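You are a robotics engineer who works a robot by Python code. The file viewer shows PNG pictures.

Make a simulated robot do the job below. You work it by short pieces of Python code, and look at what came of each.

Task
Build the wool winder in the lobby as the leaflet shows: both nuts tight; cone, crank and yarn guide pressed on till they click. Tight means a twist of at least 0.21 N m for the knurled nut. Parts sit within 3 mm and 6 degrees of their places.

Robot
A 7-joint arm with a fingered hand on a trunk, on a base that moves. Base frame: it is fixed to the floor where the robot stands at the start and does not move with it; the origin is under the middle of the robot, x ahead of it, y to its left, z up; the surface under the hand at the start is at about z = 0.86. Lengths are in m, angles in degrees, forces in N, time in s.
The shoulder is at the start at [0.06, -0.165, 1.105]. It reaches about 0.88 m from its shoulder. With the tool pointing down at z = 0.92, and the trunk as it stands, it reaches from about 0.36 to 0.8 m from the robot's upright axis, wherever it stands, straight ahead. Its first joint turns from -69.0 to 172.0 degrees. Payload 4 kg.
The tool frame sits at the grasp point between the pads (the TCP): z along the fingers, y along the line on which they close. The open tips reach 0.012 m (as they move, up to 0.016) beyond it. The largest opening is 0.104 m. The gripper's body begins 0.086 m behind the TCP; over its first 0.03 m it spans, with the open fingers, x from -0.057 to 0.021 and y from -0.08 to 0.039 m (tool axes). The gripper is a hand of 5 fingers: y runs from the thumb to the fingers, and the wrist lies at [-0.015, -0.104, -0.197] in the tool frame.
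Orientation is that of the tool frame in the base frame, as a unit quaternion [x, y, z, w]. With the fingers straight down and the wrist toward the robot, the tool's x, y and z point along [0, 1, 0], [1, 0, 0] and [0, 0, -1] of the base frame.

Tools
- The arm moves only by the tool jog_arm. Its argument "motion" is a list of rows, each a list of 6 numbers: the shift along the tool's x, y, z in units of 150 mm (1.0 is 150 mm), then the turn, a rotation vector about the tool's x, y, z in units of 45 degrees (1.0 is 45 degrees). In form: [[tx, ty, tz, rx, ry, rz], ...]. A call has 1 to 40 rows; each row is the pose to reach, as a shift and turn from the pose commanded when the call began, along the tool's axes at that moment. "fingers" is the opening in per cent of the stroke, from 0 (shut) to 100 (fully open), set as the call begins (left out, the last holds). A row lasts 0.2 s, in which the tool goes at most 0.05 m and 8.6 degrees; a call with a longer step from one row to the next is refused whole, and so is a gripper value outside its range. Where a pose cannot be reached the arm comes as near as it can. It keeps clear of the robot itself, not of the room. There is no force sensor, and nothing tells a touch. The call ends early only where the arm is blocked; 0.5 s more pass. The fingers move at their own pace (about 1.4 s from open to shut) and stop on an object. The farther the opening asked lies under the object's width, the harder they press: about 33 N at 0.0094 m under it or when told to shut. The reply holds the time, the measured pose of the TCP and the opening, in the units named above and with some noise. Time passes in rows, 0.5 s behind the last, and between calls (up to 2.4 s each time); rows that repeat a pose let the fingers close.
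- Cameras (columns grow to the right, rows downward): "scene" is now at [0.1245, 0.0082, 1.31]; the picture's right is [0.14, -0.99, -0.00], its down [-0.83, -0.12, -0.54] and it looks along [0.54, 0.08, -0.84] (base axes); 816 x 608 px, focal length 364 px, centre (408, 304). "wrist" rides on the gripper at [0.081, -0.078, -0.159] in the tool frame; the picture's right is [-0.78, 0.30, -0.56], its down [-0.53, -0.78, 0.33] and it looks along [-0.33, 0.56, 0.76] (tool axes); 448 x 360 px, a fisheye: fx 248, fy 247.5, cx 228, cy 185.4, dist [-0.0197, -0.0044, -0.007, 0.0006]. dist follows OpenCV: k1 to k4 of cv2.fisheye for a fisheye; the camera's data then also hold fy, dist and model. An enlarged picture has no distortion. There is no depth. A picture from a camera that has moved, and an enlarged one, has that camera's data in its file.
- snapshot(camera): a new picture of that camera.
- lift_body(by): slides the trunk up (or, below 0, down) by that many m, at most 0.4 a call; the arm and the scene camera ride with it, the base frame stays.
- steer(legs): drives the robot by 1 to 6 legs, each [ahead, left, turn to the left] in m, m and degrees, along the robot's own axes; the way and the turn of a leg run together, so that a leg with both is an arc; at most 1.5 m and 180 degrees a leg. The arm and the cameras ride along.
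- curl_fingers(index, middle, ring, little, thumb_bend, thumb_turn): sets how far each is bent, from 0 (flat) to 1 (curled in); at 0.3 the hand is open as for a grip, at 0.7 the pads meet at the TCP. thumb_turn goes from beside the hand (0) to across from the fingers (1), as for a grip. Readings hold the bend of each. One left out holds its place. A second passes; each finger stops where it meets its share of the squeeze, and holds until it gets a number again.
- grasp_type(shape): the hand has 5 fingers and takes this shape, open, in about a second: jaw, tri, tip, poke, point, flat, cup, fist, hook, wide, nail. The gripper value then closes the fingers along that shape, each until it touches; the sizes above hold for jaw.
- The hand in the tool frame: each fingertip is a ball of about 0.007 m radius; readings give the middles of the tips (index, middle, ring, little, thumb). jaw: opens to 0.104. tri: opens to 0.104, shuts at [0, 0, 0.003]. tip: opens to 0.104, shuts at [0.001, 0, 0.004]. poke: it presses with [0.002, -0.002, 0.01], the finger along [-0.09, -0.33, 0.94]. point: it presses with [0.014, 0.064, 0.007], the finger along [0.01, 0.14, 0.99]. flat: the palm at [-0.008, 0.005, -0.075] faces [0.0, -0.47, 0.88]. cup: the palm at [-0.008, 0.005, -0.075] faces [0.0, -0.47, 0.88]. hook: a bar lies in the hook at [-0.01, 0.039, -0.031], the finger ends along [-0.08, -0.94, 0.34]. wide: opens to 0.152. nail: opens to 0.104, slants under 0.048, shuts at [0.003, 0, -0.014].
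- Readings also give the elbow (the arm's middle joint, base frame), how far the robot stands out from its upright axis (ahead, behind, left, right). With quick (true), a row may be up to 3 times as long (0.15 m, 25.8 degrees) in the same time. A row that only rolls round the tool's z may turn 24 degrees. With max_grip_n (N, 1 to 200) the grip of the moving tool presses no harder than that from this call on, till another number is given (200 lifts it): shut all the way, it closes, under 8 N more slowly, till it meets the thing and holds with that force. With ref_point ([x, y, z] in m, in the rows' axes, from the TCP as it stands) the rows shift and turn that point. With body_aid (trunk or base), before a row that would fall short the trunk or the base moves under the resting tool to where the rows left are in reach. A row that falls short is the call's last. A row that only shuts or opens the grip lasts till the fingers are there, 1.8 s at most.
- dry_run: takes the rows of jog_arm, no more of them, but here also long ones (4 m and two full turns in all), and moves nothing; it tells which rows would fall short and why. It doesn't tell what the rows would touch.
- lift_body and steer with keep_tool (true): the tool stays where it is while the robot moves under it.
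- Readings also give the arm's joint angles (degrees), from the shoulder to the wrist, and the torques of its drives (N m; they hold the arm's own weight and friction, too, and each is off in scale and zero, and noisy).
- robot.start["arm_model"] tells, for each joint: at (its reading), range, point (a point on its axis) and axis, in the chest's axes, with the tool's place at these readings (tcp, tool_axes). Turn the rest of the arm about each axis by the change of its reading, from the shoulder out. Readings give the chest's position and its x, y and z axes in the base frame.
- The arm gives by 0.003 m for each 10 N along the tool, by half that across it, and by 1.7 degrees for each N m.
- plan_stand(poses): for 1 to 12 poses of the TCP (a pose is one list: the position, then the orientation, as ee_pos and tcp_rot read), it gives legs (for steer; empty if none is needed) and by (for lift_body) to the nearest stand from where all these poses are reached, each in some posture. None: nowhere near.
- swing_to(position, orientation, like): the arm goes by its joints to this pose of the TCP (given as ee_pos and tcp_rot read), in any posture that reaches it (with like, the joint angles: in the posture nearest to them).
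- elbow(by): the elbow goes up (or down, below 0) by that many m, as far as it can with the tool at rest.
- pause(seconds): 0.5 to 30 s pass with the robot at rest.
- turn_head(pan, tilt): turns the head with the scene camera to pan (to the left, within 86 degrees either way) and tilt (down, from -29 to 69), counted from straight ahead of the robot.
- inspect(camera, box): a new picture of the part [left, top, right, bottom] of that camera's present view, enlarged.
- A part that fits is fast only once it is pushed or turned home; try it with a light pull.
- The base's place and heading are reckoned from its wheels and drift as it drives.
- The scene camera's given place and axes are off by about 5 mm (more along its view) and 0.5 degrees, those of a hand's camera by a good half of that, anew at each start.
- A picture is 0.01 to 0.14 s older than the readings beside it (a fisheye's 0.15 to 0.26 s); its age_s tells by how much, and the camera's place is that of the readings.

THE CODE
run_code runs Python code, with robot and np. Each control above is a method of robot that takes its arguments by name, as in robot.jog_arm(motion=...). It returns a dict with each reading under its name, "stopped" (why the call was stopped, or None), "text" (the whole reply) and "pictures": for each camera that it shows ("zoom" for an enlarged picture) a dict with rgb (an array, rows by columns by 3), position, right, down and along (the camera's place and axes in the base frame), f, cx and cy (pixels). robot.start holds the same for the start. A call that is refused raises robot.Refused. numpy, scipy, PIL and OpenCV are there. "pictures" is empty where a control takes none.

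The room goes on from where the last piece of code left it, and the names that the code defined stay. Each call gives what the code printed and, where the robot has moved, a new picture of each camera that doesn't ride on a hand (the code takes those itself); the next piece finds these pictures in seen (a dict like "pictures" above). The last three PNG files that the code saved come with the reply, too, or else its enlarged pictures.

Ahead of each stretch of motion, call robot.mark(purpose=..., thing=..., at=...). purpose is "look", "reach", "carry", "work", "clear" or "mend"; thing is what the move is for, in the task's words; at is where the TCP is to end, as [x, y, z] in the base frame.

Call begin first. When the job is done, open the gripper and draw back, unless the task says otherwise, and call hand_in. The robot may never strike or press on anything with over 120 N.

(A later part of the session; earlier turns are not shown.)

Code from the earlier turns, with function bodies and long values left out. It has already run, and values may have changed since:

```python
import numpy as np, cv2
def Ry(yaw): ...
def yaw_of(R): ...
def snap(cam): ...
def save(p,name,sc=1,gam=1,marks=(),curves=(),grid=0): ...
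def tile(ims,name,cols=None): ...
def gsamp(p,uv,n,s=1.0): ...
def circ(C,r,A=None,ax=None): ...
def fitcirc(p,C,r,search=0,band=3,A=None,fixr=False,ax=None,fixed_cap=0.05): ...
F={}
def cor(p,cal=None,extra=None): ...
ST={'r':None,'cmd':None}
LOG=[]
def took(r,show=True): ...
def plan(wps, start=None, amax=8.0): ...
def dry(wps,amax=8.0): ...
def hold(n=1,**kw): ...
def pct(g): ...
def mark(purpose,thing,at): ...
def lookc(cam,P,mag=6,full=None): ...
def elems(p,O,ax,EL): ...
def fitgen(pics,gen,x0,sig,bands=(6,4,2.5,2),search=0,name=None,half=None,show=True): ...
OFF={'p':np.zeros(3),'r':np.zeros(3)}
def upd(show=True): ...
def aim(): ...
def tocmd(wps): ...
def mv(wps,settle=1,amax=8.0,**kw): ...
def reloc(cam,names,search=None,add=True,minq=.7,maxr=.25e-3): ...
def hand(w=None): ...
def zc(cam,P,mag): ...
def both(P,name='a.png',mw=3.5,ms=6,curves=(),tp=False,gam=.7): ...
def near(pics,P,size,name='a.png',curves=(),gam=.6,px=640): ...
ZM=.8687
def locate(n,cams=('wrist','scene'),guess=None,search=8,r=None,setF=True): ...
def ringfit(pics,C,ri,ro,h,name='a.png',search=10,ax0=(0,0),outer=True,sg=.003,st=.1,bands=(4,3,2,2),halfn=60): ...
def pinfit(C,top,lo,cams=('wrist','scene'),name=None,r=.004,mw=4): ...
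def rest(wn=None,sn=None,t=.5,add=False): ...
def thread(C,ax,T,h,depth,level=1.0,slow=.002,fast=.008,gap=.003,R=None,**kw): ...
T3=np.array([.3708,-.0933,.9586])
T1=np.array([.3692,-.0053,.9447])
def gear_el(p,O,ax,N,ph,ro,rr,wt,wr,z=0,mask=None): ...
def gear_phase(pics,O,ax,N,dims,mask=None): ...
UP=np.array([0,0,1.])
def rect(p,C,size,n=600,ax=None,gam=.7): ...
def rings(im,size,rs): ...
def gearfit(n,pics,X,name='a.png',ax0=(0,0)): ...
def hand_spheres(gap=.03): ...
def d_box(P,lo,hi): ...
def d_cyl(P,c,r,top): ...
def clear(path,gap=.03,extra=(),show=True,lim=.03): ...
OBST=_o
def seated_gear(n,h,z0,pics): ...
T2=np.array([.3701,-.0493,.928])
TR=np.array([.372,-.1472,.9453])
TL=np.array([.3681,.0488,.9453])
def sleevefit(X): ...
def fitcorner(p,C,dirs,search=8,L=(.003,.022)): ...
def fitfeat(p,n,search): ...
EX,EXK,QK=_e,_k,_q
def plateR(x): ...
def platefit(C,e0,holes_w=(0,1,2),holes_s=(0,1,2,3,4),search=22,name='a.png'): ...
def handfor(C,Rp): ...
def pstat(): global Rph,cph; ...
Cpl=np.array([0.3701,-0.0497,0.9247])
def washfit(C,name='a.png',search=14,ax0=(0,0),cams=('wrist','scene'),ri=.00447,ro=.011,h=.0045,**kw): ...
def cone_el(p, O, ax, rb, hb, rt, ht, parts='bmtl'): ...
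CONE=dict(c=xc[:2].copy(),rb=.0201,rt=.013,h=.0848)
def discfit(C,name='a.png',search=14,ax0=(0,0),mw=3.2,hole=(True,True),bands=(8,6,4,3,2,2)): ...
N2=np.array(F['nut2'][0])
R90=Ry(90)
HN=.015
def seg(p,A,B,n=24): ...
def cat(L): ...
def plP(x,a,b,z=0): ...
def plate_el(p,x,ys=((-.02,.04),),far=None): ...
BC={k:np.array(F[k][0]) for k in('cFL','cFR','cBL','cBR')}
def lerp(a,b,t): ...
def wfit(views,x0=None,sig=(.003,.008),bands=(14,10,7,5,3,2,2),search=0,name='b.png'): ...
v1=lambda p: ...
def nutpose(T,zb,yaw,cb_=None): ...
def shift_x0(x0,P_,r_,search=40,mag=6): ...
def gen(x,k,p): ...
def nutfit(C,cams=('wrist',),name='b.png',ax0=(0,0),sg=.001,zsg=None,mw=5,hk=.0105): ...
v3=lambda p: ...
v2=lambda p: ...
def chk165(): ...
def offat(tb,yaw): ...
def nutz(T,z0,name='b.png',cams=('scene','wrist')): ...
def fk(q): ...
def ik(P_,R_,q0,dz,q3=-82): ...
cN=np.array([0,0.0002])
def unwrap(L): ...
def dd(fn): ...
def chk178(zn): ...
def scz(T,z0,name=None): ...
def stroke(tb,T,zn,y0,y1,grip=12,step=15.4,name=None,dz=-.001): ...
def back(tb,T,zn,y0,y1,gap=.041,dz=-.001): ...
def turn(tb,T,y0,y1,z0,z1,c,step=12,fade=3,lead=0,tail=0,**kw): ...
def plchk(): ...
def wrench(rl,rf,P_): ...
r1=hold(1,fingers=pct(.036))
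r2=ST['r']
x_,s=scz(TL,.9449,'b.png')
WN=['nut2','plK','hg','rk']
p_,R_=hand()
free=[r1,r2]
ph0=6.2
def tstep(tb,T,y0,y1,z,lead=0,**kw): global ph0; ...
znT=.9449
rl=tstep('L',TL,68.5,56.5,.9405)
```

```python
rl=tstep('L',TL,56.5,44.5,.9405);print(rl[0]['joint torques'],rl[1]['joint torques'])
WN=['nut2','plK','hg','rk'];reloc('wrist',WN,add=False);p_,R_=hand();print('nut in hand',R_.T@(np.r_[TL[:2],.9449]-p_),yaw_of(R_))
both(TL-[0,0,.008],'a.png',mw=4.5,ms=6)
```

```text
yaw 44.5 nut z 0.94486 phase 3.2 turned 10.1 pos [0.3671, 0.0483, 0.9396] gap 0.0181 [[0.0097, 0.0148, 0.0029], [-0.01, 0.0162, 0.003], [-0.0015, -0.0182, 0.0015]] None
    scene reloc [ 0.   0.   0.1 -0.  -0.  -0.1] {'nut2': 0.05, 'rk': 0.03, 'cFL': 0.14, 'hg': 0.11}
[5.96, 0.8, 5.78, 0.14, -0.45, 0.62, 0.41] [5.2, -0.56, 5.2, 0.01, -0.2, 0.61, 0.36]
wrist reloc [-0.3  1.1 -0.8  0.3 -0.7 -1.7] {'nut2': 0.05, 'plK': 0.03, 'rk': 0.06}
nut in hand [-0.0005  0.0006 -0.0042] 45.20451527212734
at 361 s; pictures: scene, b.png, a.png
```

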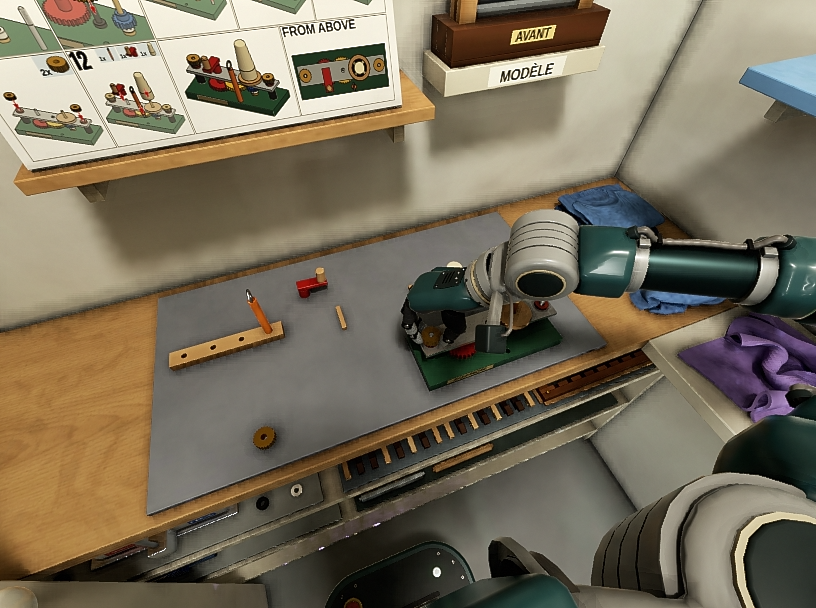

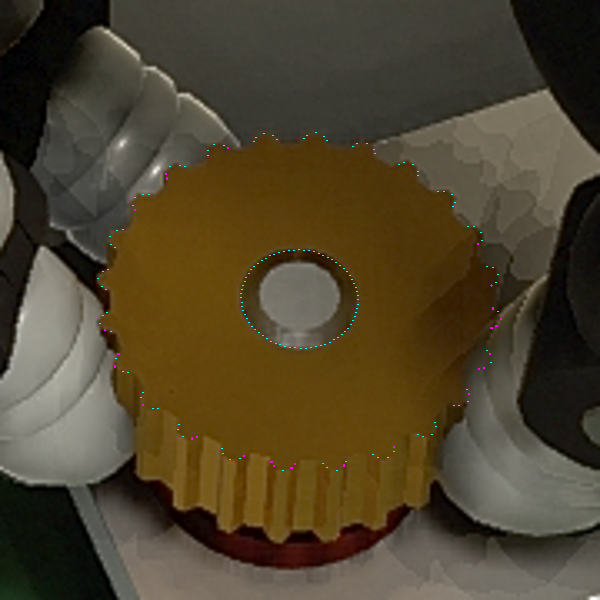

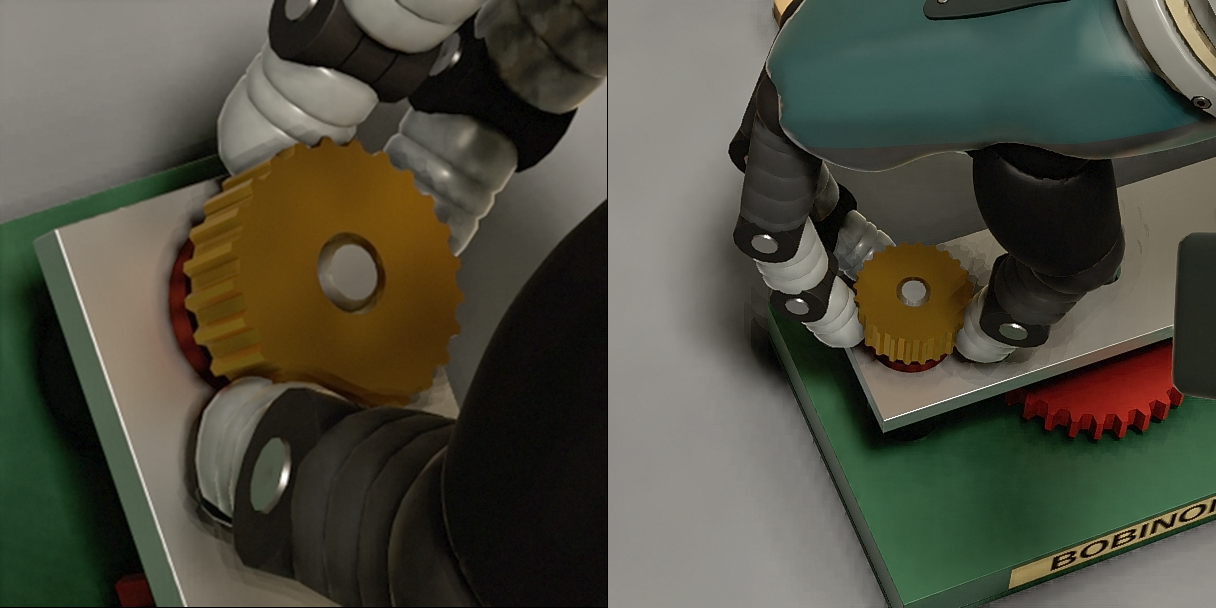

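```python
fr=[r for r in LOG if 194<r['t']<199 and 'joint torques' in r]
for r in fr: print(r['t'],r['joint angles'],r['joint torques'])
print(rl[1]['joint angles'])
wrench(rl,fr,np.r_[TL[:2],.94])
print('j7 free all',np.mean([r['joint torques'][6] for r in LOG if r['t']<270]),np.std([r['joint torques'][6] for r in LOG if r['t']<270]))
```

```text
194.4 [75.6, 82.0, -85.1, 136.5, 74.0, -48.6, 13.1] [7.05, 1.3, 6.69, 0.26, -0.23, 0.58, -0.02]
194.9 [75.6, 82.0, -85.1, 136.5, 74.1, -48.7, 13.1] [6.62, 1.69, 6.22, 0.49, -0.36, 0.57, 0.11]
196.5 [72.6, 81.4, -86.8, 135.2, 70.1, -45.7, 13.4] [6.3, 1.97, 6.15, 1.46, -0.39, 0.71, 0.04]
197.0 [72.6, 81.4, -86.8, 135.3, 70.1, -45.7, 13.5] [7.19, 2.76, 6.28, 1.21, -0.24, 0.66, 0.07]
198.5 [72.6, 81.4, -86.8, 135.3, 70.1, -45.7, 13.5] [7.15, 2.23, 6.12, 1.2, -0.3, 0.59, 0.05]
[85.5, 82.0, -96.7, 136.6, 73.1, -46.5, 13.9]
hand exerts F [ 4.5  5.  -6.1] M [-0.35  0.27 -0.41] sd [1.06 1.07 1.08 0.22 0.23 0.16] res [ 0.2  1.4 -0.9  0.2 -0.1  1.  -0.1]
j7 free all 0.03045161290322581 0.047496579645735594
at 361 s; pictures: none, as the robot has not moved
```

```python
rl=tstep('L',TL,44.5,38.5,.9408);print(rl[0]['joint torques'],rl[1]['joint torques'])
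mark('clear','knurled nut',[TL[0],TL[1],0.98])
r1=hold(1,fingers=pct(.042),max_grip_n=12);took(robot.pause(seconds=.5),False);r2=ST['r']
wrench(rl,[r1,r2],np.r_[TL[:2],.94]);print(r1['joint torques'],r2['joint torques'])
x_,s=scz(TL,.9449,'b.png');print(x_[2],np.degrees(x_[3])%15,s);PHL=np.degrees(x_[3])%15
```

```text
yaw 38.5 nut z 0.94511 phase 2.2 turned 1.0 pos [0.3691, 0.0467, 0.9407] gap 0.0181 [[0.0077, 0.0174, 0.0037], [-0.0083, 0.0143, 0.0035], [0.0005, -0.0181, 0.0019]] None
    scene reloc [ 0.2 -0.1 -0.2  0.1 -0.1 -0.4] {'nut2': 0.12, 'rk': 0.05, 'cFL': 0.34, 'cFR': 0.21, 'hg': 0.16}
[4.98, -1.75, 5.26, 3.04, 0.6, 1.08, 0.57] [5.69, -1.61, 4.52, 3.04, 0.72, 1.15, 0.57]
t 363.7 pos [0.3672, 0.0488, 0.9403] yaw 38.5 tilt 0.36 gap 0.0434 stop None 
   q [84.8, 81.6, -96.3, 138.7, 65.8, -48.9, 25.8] elbow [0.1072, -0.2814, 1.1793] chest [-0.0185, 0.2121, 1.1886]
hand exerts F [-2.1  7.2 -2.8] M [-0.14  0.07 -0.43] sd [1.05 1.08 1.1  0.22 0.23 0.16] res [-0.3  0.5  0.   0.   0.   0.4 -0.1]
[6.61, 0.44, 6.31, 1.08, -0.44, 0.56, 0.02] [6.86, 0.75, 6.05, 0.55, -0.46, 0.56, 0.0]
0.9452356059881808 3.35792167421989 scene reloc [ 0.3 -0.1 -0.1  0.  -0.2 -0.4] {'nut2': 0.12, 'rk': 0.05, 'cFL': 0.44, 'cFR': 0.16, 'hg': 0.15}
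at 364 s; pictures: scene, b.png
```

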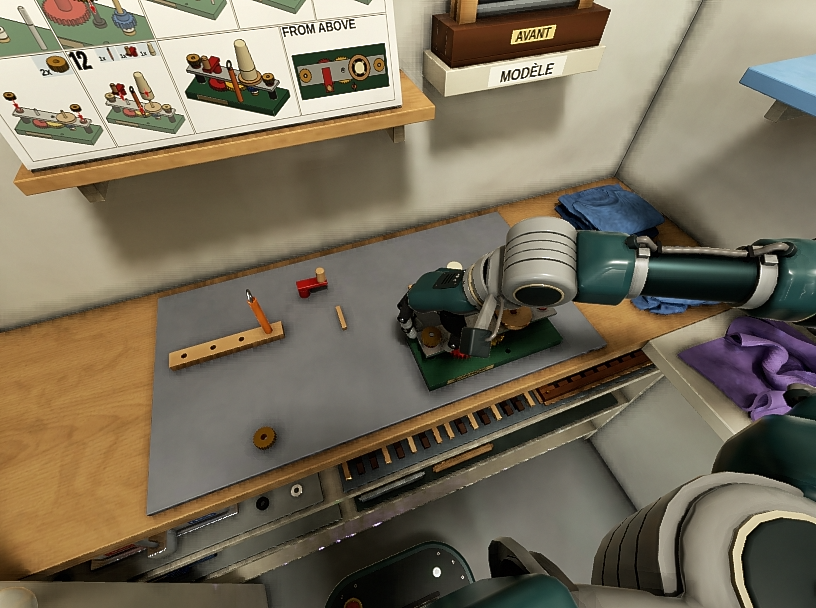

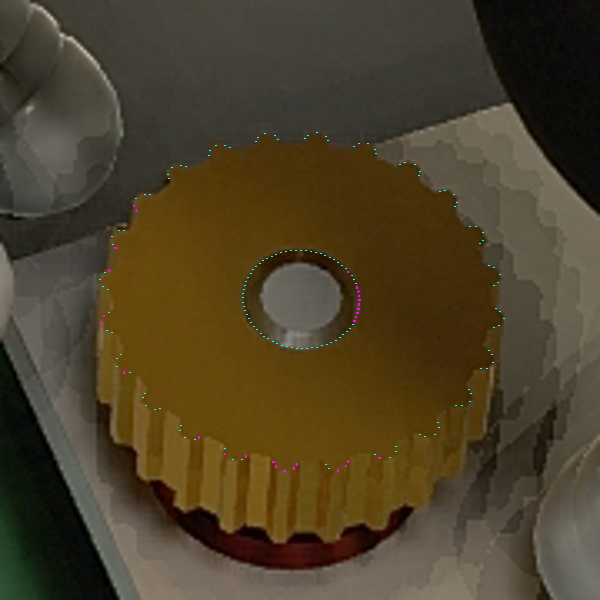

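```python
WN=['nut2','rk'];SN=['nut2','rk']
rest(t=0)
p_,R_=hand();Ph=p_+R_@[0,0.005,-0.025]
zw=zc('wrist',Ph,2);zs=zc('scene',Ph,6)
T_=lambda L:np.array([p_+R_@l for l in L])
cur=[T_([[0.009,y,z] for z in np.linspace(-.05,0.01,13)]) for y in (0.04,0.05,-.04,-.05)]
near([zw,zs],Ph,0.13,'a.png',curves=cur)
print(ST['r']['fingertips'])
```

```text
wrist reloc [-0.8  0.4 -0.4  0.  -1.  -1. ] {'nut2': 0.01, 'rk': 0.0}
scene reloc [ 0.1  0.  -0.  -0.   0.2  0.1] {'nut2': 0.02, 'rk': 0.01}
[[0.0078, 0.0274, 0.0039], [-0.0088, 0.0278, 0.0036], [-0.0245, -0.0071, -0.0556], [-0.0357, -0.008, -0.0623], [0.0001, -0.03, 0.0028]]
at 364 s; pictures: a.png
```

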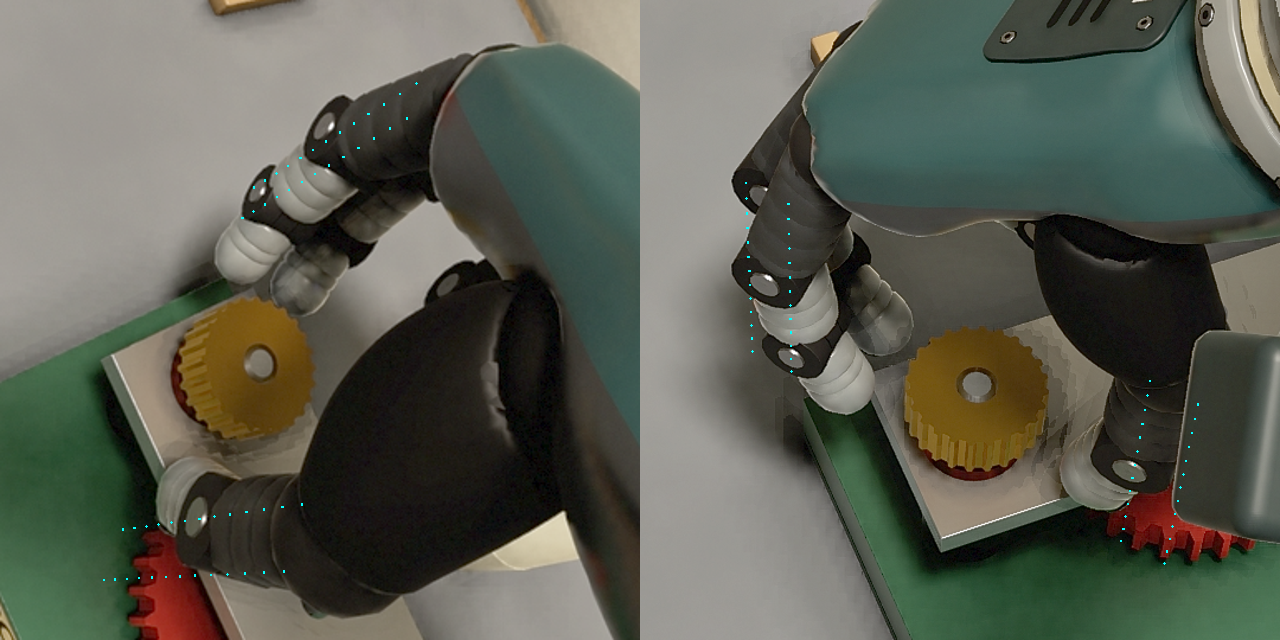

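```python
upd()
pa,Ra=aim();GN=np.array([-0.0002,0.0004,0])
g=np.array([N2[0],N2[1],0])-R90@GN
w=[(pa+[0,0,0.028],Ra,.014,.008),(np.r_[.355,.14,0.972],62,.04,.03),(np.r_[g[:2]+[0.003,-.025],0.93],90,.04,.02),(np.r_[g[:2],0.906],90,.018)]
P=plan(w);clear(P,0.043,lim=.05);dry(tocmd(w))
mark('reach','knurled nut',np.r_[g[:2],0.8845])
r=mv(w,settle=0)
rest(wn=['nut2','rk'],sn=['nut2','rk']);upd()
z=zc('scene',Cpl,3.6)
cur=[circ(T,.003) for T in (TL,T1,T2,T3,TR)]+[circ(F['hg'][0],.0042)]+[np.linspace(BC[a],BC[b],30) for a,b in (('cFL','cFR'),('cFL','cBL'))]
save(z,'a.png',1.6,.7,curves=cur)
```

```text
hand [0.3678 0.0491 0.9404] yaw 38.52 down [-0.24  0.  ] off [ 0.3 -0.7 -0.2] [0.09 0.07 0.1 ]
clearance mm (row, sphere): {'sL': (17, 0, 25), 'h1': (31, 0, 21)} of 11
every row is in reach
fingertips at the last pose, as now bent (base frame): [[0.317, 0.343, 0.902], [0.334, 0.343, 0.903], [0.35, 0.308, 0.962], [0.361, 0.307, 0.968], [0.325, 0.286, 0.903]]
t 366.9 pos [0.3231, 0.3142, 0.9058] yaw 89.7 tilt 0.16 gap 0.0435 stop None 
   q [82.7, 31.0, -98.5, 123.8, 74.3, -46.8, 5.9] elbow [0.3356, -0.1052, 1.1436] chest [-0.0178, 0.2147, 1.185]
wrist reloc [ 1.2  1.2 -0.2 -1.1  1.  -0.2] {'nut2': 0.02}
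scene reloc [ 0.1 -0.  -0.   0.1  0.2  0.1] {'nut2': 0.01, 'rk': 0.01}
hand [0.3226 0.3138 0.9061] yaw 89.72 down [ 0.15 -0.01] off [-3.1 -2.3 -0.1] [ 0.08 -0.08 -0.19]
at 367 s; pictures: scene, a.png
```

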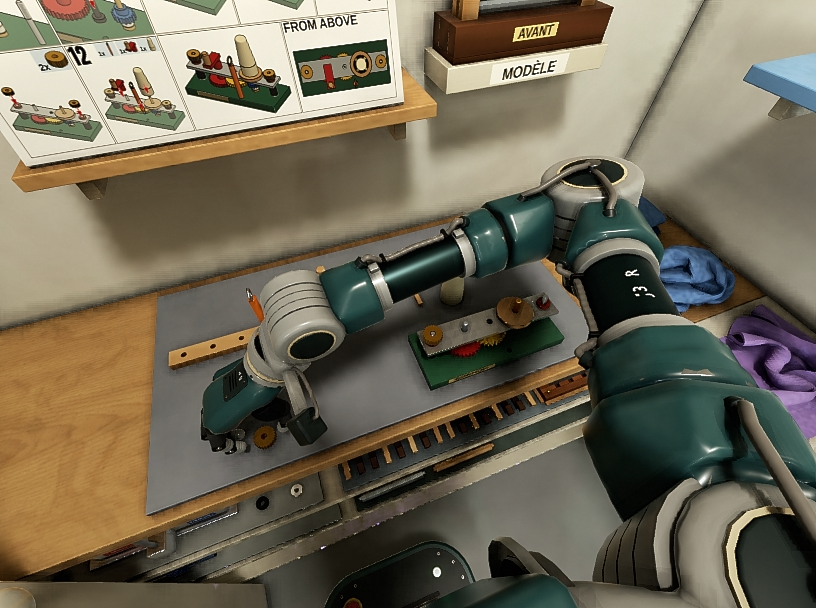

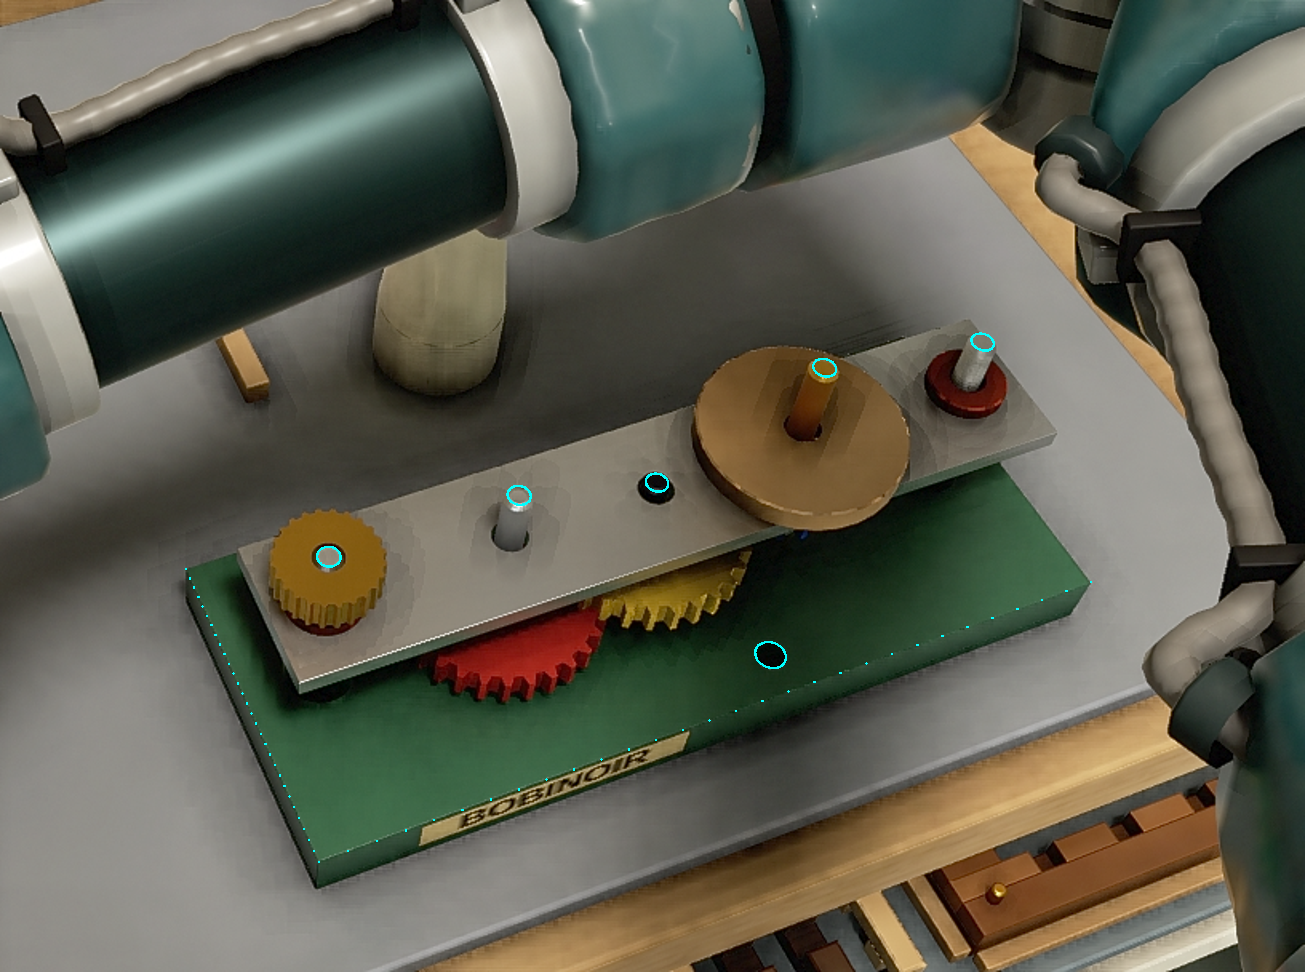

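```python
CB0=np.mean([BC[k] for k in BC],0)
def mvb(x,P_):
    c,s=np.cos(x[2]),np.sin(x[2]);d=P_-CB0;return CB0+np.array([c*d[0]-s*d[1]+x[0],s*d[0]+c*d[1]+x[1],d[2]])
def basefit(apply=True,name='a.png',hg=True,sR=True):
    global TL,T1,T2,T3,TR,CB0
    zs=[zc('scene',CB0+[0,.06,0],6),zc('scene',CB0+[0,-.06,0],6)]
    def gen(x,k,p):
        B={n:mvb(x,BC[n]) for n in BC}
        if k==0: return cat([seg(p,lerp(B['cFL'],B['cFR'],.02),lerp(B['cFL'],B['cFR'],.1),12),seg(p,lerp(B['cFL'],B['cBL'],.03),lerp(B['cFL'],B['cBL'],.97),40),seg(p,lerp(B['cBL'],B['cBR'],.01),lerp(B['cBL'],B['cBR'],.06),10)])
        L=[seg(p,lerp(B['cFL'],B['cFR'],.5),lerp(B['cFL'],B['cFR'],.98),40),seg(p,lerp(B['cFR'],B['cBR'],.03),lerp(B['cFR'],B['cBR'],.42))]
        if hg: L.append(elems(p,mvb(x,F['hg'][0]),UP,[('c',.0042,0,0,180,1.2)]))
        if sR: L.append(elems(p,mvb(x,F['sR'][0]),UP,[('c',.00297,0,0,180,1.2)]))
        return cat(L)
    x,_=fitgen(zs,gen,[0,0,0],[.002,.002,.02],bands=(8,6,4,3,2,2),name=name,show=False);print('base shift mm',(x[:2]*1e3).round(2),'deg',np.degrees(x[2]).round(3))
    if apply:
        TL,T1,T2,T3,TR=[mvb(x,T) for T in (TL,T1,T2,T3,TR)]
        for n in ('hg','sL','sR','plK','dsk','stT','brT','cFL','cFR','cBL','cBR'): F[n][0]=mvb(x,np.array(F[n][0]))
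        for n in BC: BC[n]=mvb(x,BC[n])
        CB0=np.mean([BC[k] for k in BC],0)
    return x
xb=basefit()
print(TL,T1,T3,TR,F['hg'][0]);PL=plchk()
F['plK'][0][:2]=PL[:2]
o=nutz(TL,.945,cams=('scene',),name='b.png')
for n in ('sR','hg','plK','dsk'):
    f=fitcirc(zc('scene',F[n][0],6),F[n][0],F[n][1],5);print(n,((f['C']-F[n][0])*1e3).round(2),round(f['q'],2))
```

```text
base shift mm [-0.02  0.04] deg -0.047
[0.3682 0.0488 0.9453] [ 0.3692 -0.0053  0.9447] [ 0.3707 -0.0933  0.9586] [ 0.3719 -0.1472  0.9453] [ 0.3304 -0.072   0.8866]
plate [ 0.3703 -0.0498] 0.55
scene nut z 0.94491 dxy [0.02 0.04] phase 3.22
sR [ 0.04 -0.07  0.  ] 0.93
hg [0.   0.03 0.  ] 0.87
plK [-0.02  0.14  0.  ] 0.8
dsk [-0.08  0.09  0.  ] 0.82
at 367 s; pictures: a.png, b.png
```

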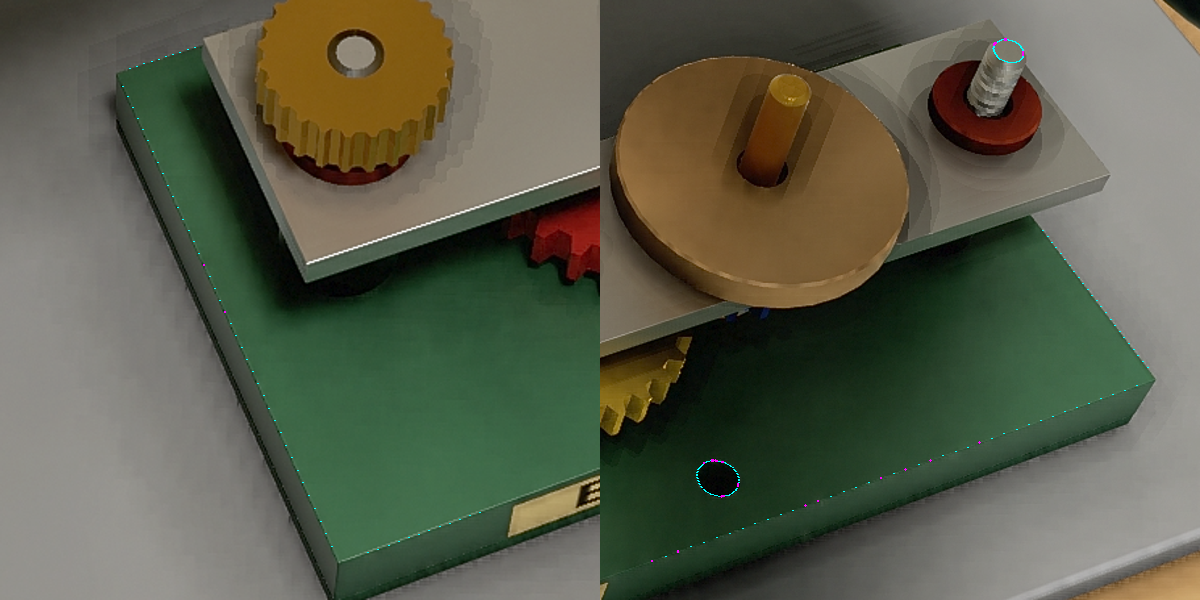

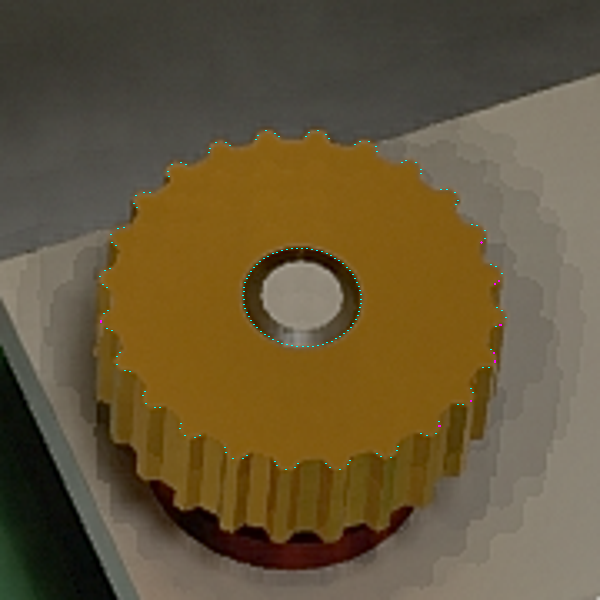

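```python
F['nL']=[np.r_[TL[:2],.94491],.00433]
for n,P_ in (('rk2',[0.5048,0.3333,0.8827]),('rk3',[0.5032,0.4234,0.8827])):
    P_=np.array(P_);f=fitcirc(zc('scene',P_,6),P_,.00455,12);print(n,f['C'],f['r'],f['q']);
    if f['q']>.8: F[n]=[f['C'],f['r']]
mark('reach','knurled nut',np.r_[g[:2],0.8845])
r=mv([(np.r_[g[:2],0.897],90,.005),(np.r_[g[:2],0.8846],90,.005)],settle=0)
r=hold(1,fingers=0,max_grip_n=12)
print(r['fingertips'])
rest(wn=['nut2','rk'],sn=['nL','rk','rk3','hg'])
xx=nutfit(N2,cams=('wrist','scene'),name='a.png');print(hand()[0],aim()[0])
```

```text
rk2 [0.5047 0.3334 0.8827] 0.004537537287940871 1.0
rk3 [0.5033 0.4234 0.8827] 0.00454365508018954 1.0
t 368.8 pos [0.3268, 0.3155, 0.883] yaw 90.2 tilt 0.26 gap 0.0435 stop None 
   q [80.3, 30.3, -99.8, 121.4, 72.8, -45.2, 3.8] elbow [0.3405, -0.1047, 1.1317] chest [-0.0176, 0.2148, 1.1849]
t 370.3 pos [0.3271, 0.3154, 0.8833] yaw 90.1 tilt 0.26 gap 0.0212 stop None 
   q [80.3, 30.3, -99.8, 121.4, 72.8, -45.2, 3.8] elbow [0.3405, -0.1047, 1.1317] chest [-0.0177, 0.2147, 1.1849]
[[0.0092, 0.0156, 0.0042], [-0.0082, 0.0144, 0.0034], [-0.024, -0.0071, -0.057], [-0.0371, -0.0083, -0.0625], [-0.0005, -0.0222, 0.0034]]
wrist reloc [ 0.6  0.7 -0.1 -0.6  0.5 -0.1] {'nut2': 0.01}
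scene reloc [ 0.2 -0.  -0.   0.  -0.   0.1] {'nL': 0.06, 'rk': 0.02, 'rk3': 0.01, 'hg': 0.04}
fit [ 0.325   0.3147  0.8862 -0.0111  0.02    0.1371] sd [0.07 0.06 0.14 3.85 4.5  1.95] q [np.float64(0.66), np.float64(0.82)]
nut [0.325  0.3147 0.8862] lean [-0.6  1.1] phase 7.9 bottom [0.3252 0.3144 0.8712] in hand [ 0.003  -0.0026 -0.0025] [ 0.01   0.022 -1.   ]
[0.328  0.3173 0.8836] [0.3261 0.3155 0.8846]
at 371 s; pictures: scene, a.png
```

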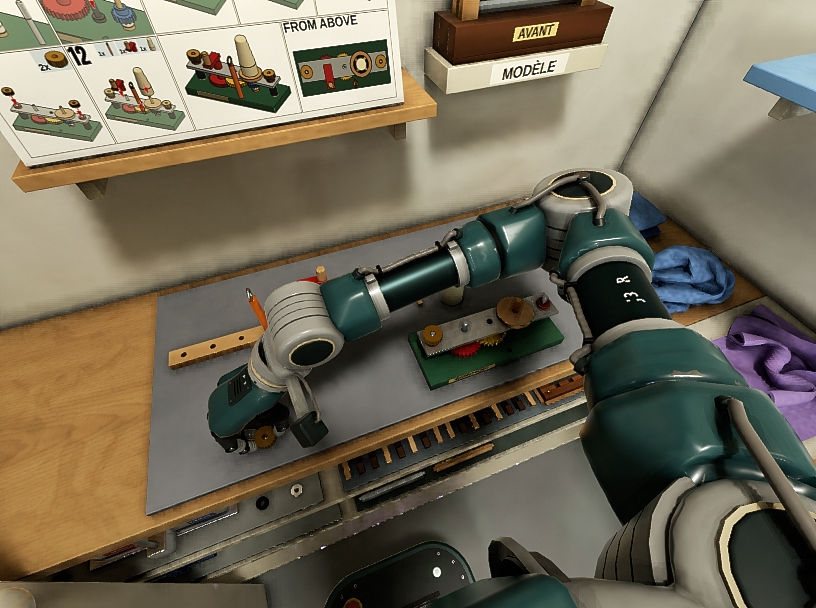

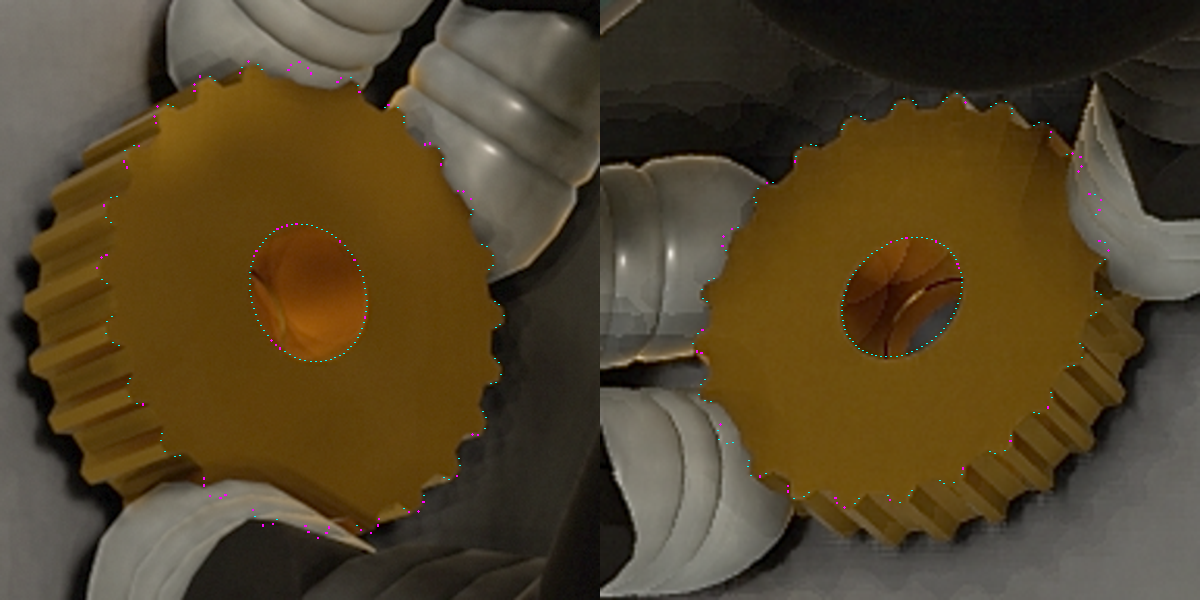

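```python
EX['wrist']=EX['wrist']*0
p_,R_=hand();C0=p_+R_@np.array([0,-.0024,-.0002]);z=zc('wrist',C0,6);f=fitcirc(z,C0,.00433,25);ch=R_.T@(f['C']-p_);print(ch,f['r'],f['q'])
OFF['p']=np.array([1.0,-2.0,-.3])*1e-3;OFF['r']=np.radians([.3,.1,0])
pa,Ra=aim();R160=Ry(160)
tg=TR+[0,0,.006+HN]-R160@ch
w=[(pa+[0,0,.012],Ra,.008),(pa+[0.005,-.025,.065],95,.028,.02),(np.r_[.36,.1,1.0],122,.045,.03),(np.r_[tg[:2]+[0,.025],1.0],158,.045,.018),(tg,160,.013)]
OBST['nL']=('c',TL[:2].copy(),.015,.9453);OBST['disc']=('c',T3[:2].copy(),.029,.9327)
P=plan(w);clear(P,0.03,lim=.05);dry(tocmd(w))
mark('carry','knurled nut',tg)
r=mv(w,settle=0)
took(robot.pause(seconds=.5),False)
SN=['nL','rk','rk3','hg','cFL','cFR']
reloc('scene',SN,add=False)
zw=snap('wrist');save(zw,'w.png',2,.6)
both(TR+[0,0,.008],'b.png',mw=2.2,ms=6,curves=[circ(TR,.003),circ(F['dsk'][0],.0288)])
```

```text
[ 0.0018 -0.0015 -0.0002] 0.004386664118382455 0.7833333333333333
clearance mm (row, sphere): {'sL': (43, 8, 21), 'h1': (47, 10, 25), 'h3': (31, 14, 25), 'sR': (16, 16, 21), 'nL': (43, 8, 21), 'disc': (27, 16, 25)} of 17
every row is in reach
fingertips at the last pose, as now bent (base frame): [[0.351, -0.147, 0.962], [0.359, -0.132, 0.963], [0.384, -0.124, 1.027], [0.389, -0.113, 1.033], [0.389, -0.151, 0.963]]
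t 374.8 pos [0.3706, -0.1447, 0.964] yaw 160.1 tilt 0.49 gap 0.0178 stop None 
   q [85.1, 71.1, -88.1, 93.4, 114.1, -114.3, -132.4] elbow [0.166, -0.2645, 1.1787] chest [-0.0177, 0.2121, 1.19]
scene reloc [ 0.2 -0.  -0.   0.1 -0.   0. ] {'nL': 0.02, 'rk': 0.01, 'rk3': 0.02, 'hg': 0.03, 'cFL': 0.03, 'cFR': 0.02}
at 375 s; pictures: scene, w.png, b.png
```

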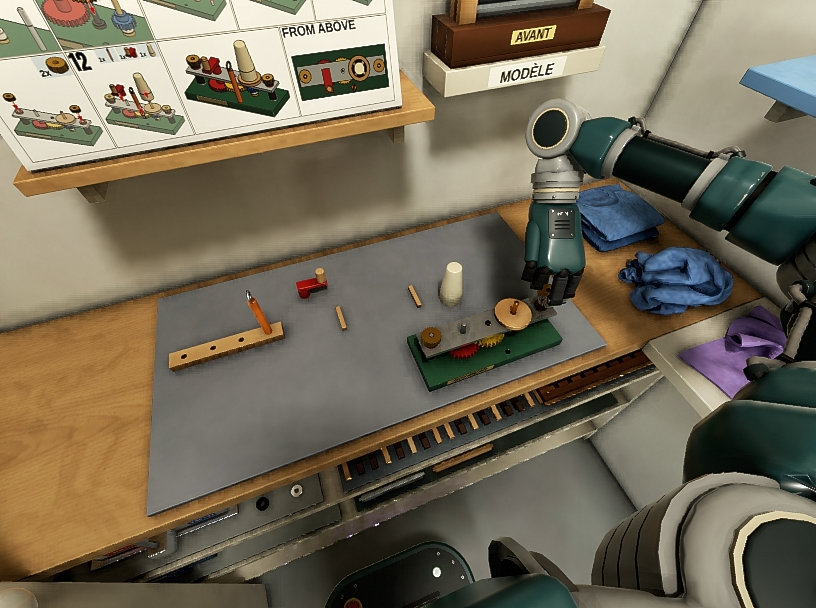

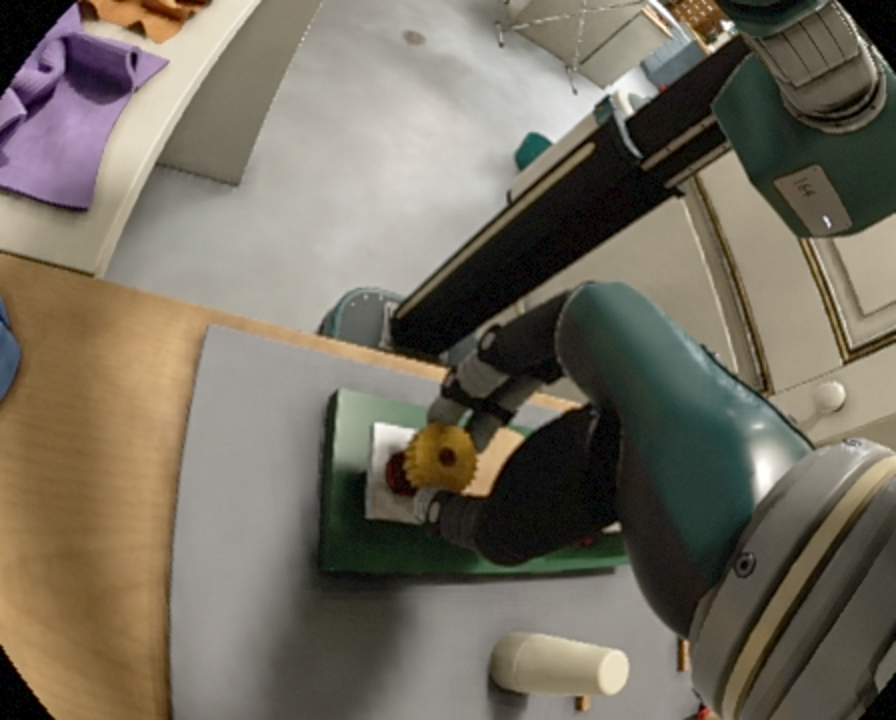

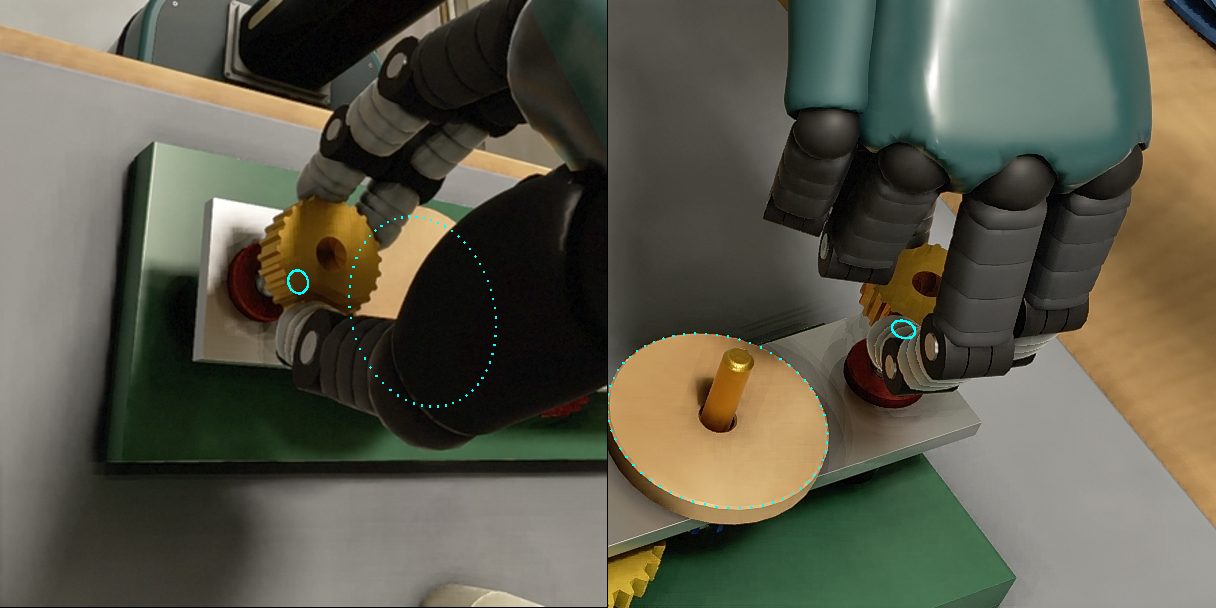

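```python
vr1=lambda p:cat([seg(p,plP(PL,-.0219,-.112,-.0001),plP(PL,-.0219,-.1,-.0001),14),seg(p,plP(PL,.0219,-.112,-.0059),plP(PL,.0219,-.098,-.0059),14),seg(p,plP(PL,-.02,-.1139,-.0059),plP(PL,.02,-.1139,-.0059),30),
   seg(p,lerp(BC['cFR'],BC['cFL'],.01),lerp(BC['cFR'],BC['cFL'],.17)),seg(p,lerp(BC['cFR'],BC['cBR'],.03),lerp(BC['cFR'],BC['cBR'],.97),30),seg(p,lerp(BC['cBR'],BC['cBL'],.01),lerp(BC['cBR'],BC['cBL'],.3))])
vr2=lambda p:cone_el(p,np.r_[CONE['c'],ZM],UP,.0201,.024,.013,.0848,'tlc')
VR=[(np.array([.372,-.15,.9]),2.3,vr1),(np.r_[CONE['c'],.91],3.5,vr2)]
def wfit2(views,x0=np.zeros(6),rng=.004,st=.001,**kw):
    raws=[lookc('wrist',P_,m) for P_,m,_ in views]
    for r_ in raws: r_['cam']='wrist'
    best=None
    for a in np.arange(-rng,rng+1e-6,st/2):
        for b in np.arange(-rng,rng+1e-6,st/2):
            x=x0+np.r_[a,b,0,0,0,0];sc=0
            for k,r_ in enumerate(raws):
                p=cor(r_,extra=x);sc+=np.sqrt(np.minimum(gsamp(r_,*views[k][2](p)),.05)).mean()
            if best is None or sc>best[0]: best=(sc,x)
    print('seed',(best[1]*1e3).round(1));return wfit(views,x0=best[1],**kw)
xw=wfit2(VR,x0=np.array([-.001,.002,-.001,.002,.003,-.002]),bands=(8,6,4,3,2,2),sig=(.002,.003),name='a.png');XWR=xw.copy()
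upd();p_,R_=hand();xx=nutfit(p_+R_@ch,cams=('wrist','scene'),name='b.png')
```

```text
seed [-1.   2.5 -1.   2.   3.  -2. ]
fit [-0.0008  0.0034  0.0003  0.0019  0.0034 -0.0002] sd [0.48 0.29 0.25 1.16 1.82 0.66] q [np.float64(0.75), np.float64(0.96)]
[ 0.3711 -0.1466  0.9647] [ 0.3711 -0.145   0.9661]
hand [ 0.3711 -0.1466  0.9647] yaw 160.02 down [-0.3  -0.02] off [ 0.9 -3.6 -1.7] [0.28 0.4  0.02]
fit [ 0.3717 -0.1491  0.9643  0.0026 -0.0128  0.0558] sd [0.02 0.03 0.05 4.03 3.28 1.94] q [np.float64(0.83), np.float64(0.23)]
nut [ 0.3717 -0.1491  0.9643] lean [ 0.2 -0.7] phase 3.2 bottom [ 0.3716 -0.1489  0.9493] in hand [ 0.0022 -0.0014  0.0004] [ 0.013 -0.002 -1.   ]
at 375 s; pictures: a.png, b.png
```

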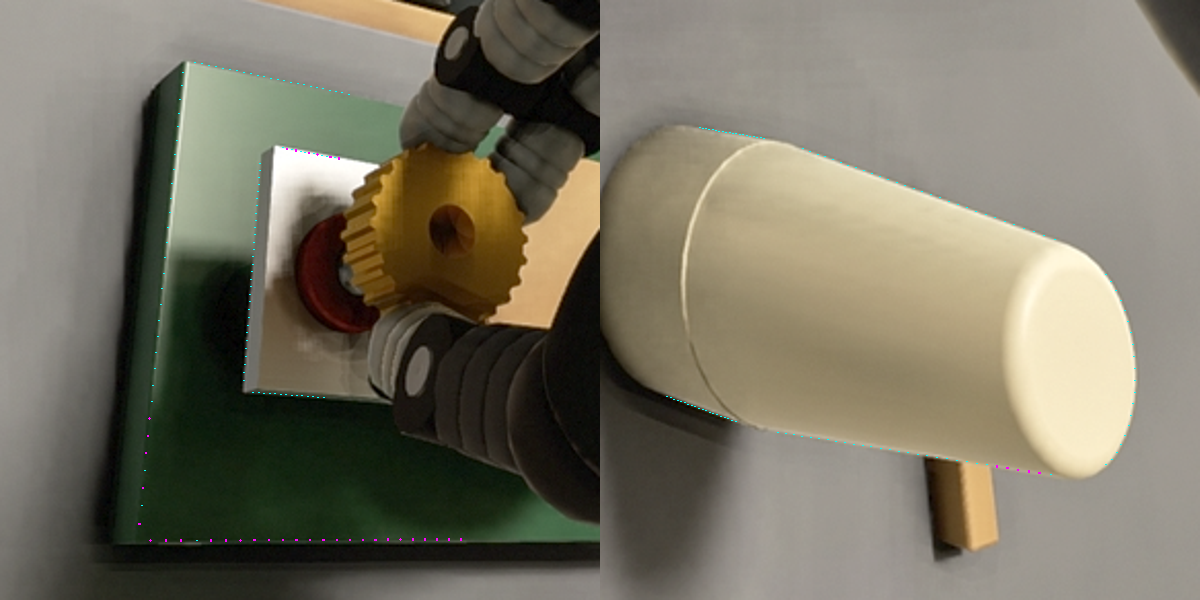

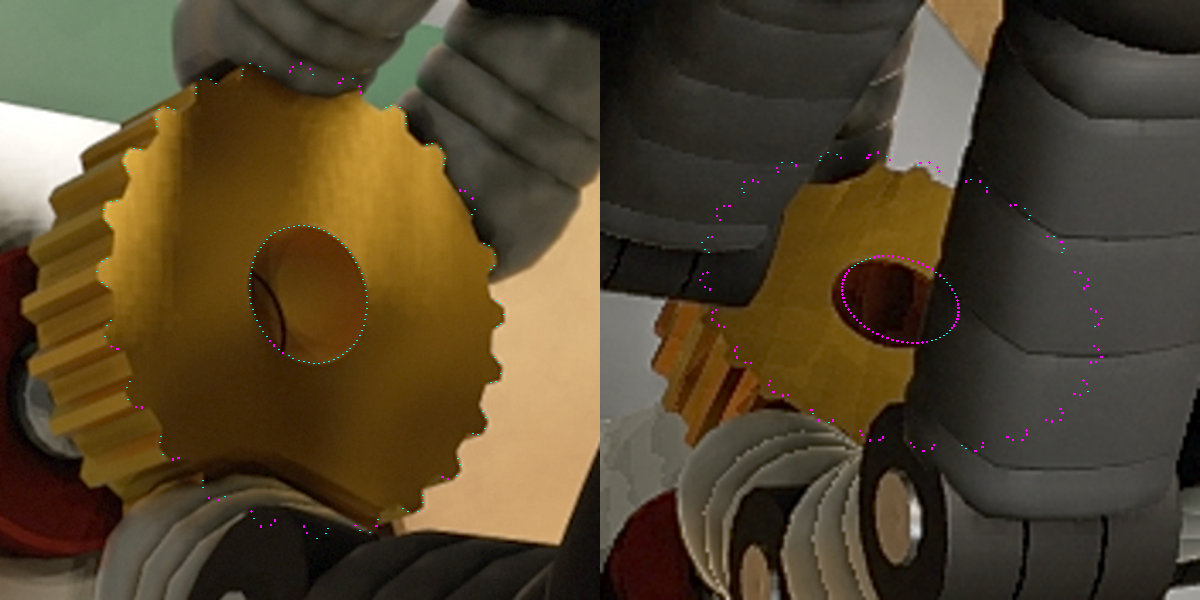

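```python
F['held']=[xx[:3].copy(),.00433];X,im2=locate('held',setF=False,search=16);tile(im2,'a.png')
print('in hand',R_.T@(X-p_),'rel stud',(X-TR)*1e3)
```

```text
held wrist [ 0.3717 -0.149   0.9643] r 4.39 q 0.98
  held scene [ 0.3716 -0.1481  0.9643] r 4.29 q 0.78
  held [ 0.3717 -0.1486  0.9638] [0.22 0.22]
in hand [ 0.0017 -0.0013  0.0009] rel stud [-0.1862 -1.4174 18.4528]
at 375 s; pictures: a.png
```

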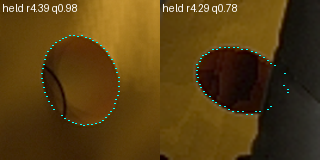

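```python
chN=np.array([.0018,-.0013,.0008]);cb=chN+np.array([0,0,HN])
w=[(*nutpose(TR,TR[2]+.0015,160),.002),(*nutpose(TR,TR[2]-.003,160),.0017),(*nutpose(TR,.949-HN,160),.003)]
mark('carry','knurled nut',w[-1][0])
r=mv(w,settle=0,amax=1.5);print(r['joint torques'])
took(robot.pause(seconds=.5),False);print(ST['r']['joint torques'],LOG[-3]['joint torques'])
xw=wfit2(VR,x0=XWR,rng=.003,bands=(8,6,4,3,2,2),sig=(.002,.003),name=None)
p_,R_=hand();xx=nutfit(p_+R_@chN,cams=('wrist',),name='b.png');print(ST['r']['fingertips'])
```

```text
t 377.2 pos [0.3703, -0.1433, 0.9511] yaw 160.0 tilt 0.49 gap 0.0183 stop None 
   q [83.4, 71.2, -88.3, 93.5, 113.1, -112.1, -133.4] elbow [0.1659, -0.2647, 1.1764] chest [-0.0178, 0.212, 1.19]
[9.08, 1.12, 6.27, 0.64, 0.5, -0.42, 0.11]
[9.4, 0.37, 6.4, 0.68, 0.52, -0.46, 0.01] [10.83, -0.04, 7.16, -0.29, 0.31, -0.66, 0.05]
seed [-0.3  4.4  0.3  1.9  3.4 -0.2]
fit [-0.0008  0.0026 -0.0006 -0.0016  0.0041 -0.0008] sd [0.44 0.26 0.24 1.11 1.76 0.59] q [np.float64(0.76), np.float64(0.95)]
[ 0.3714 -0.1448  0.9505] [ 0.3713 -0.145   0.9498]
fit [ 0.3721 -0.1478  0.9503  0.0001 -0.0051  0.0071] sd [0.1  0.21 0.33 4.58 4.39 2.06] q [np.float64(0.86)]
nut [ 0.3721 -0.1478  0.9503] lean [ 0.  -0.3] phase 0.4 bottom [ 0.3721 -0.1477  0.9353] in hand [ 0.0026 -0.0017  0.0002] [-0.002 -0.004 -1.   ]
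[[0.0081, 0.015, 0.0038], [-0.008, 0.0126, 0.0035], [-0.0252, -0.004, -0.0651], [-0.037, -0.0049, -0.0704], [0.0003, -0.0203, 0.0033]]
at 378 s; pictures: scene, b.png
```

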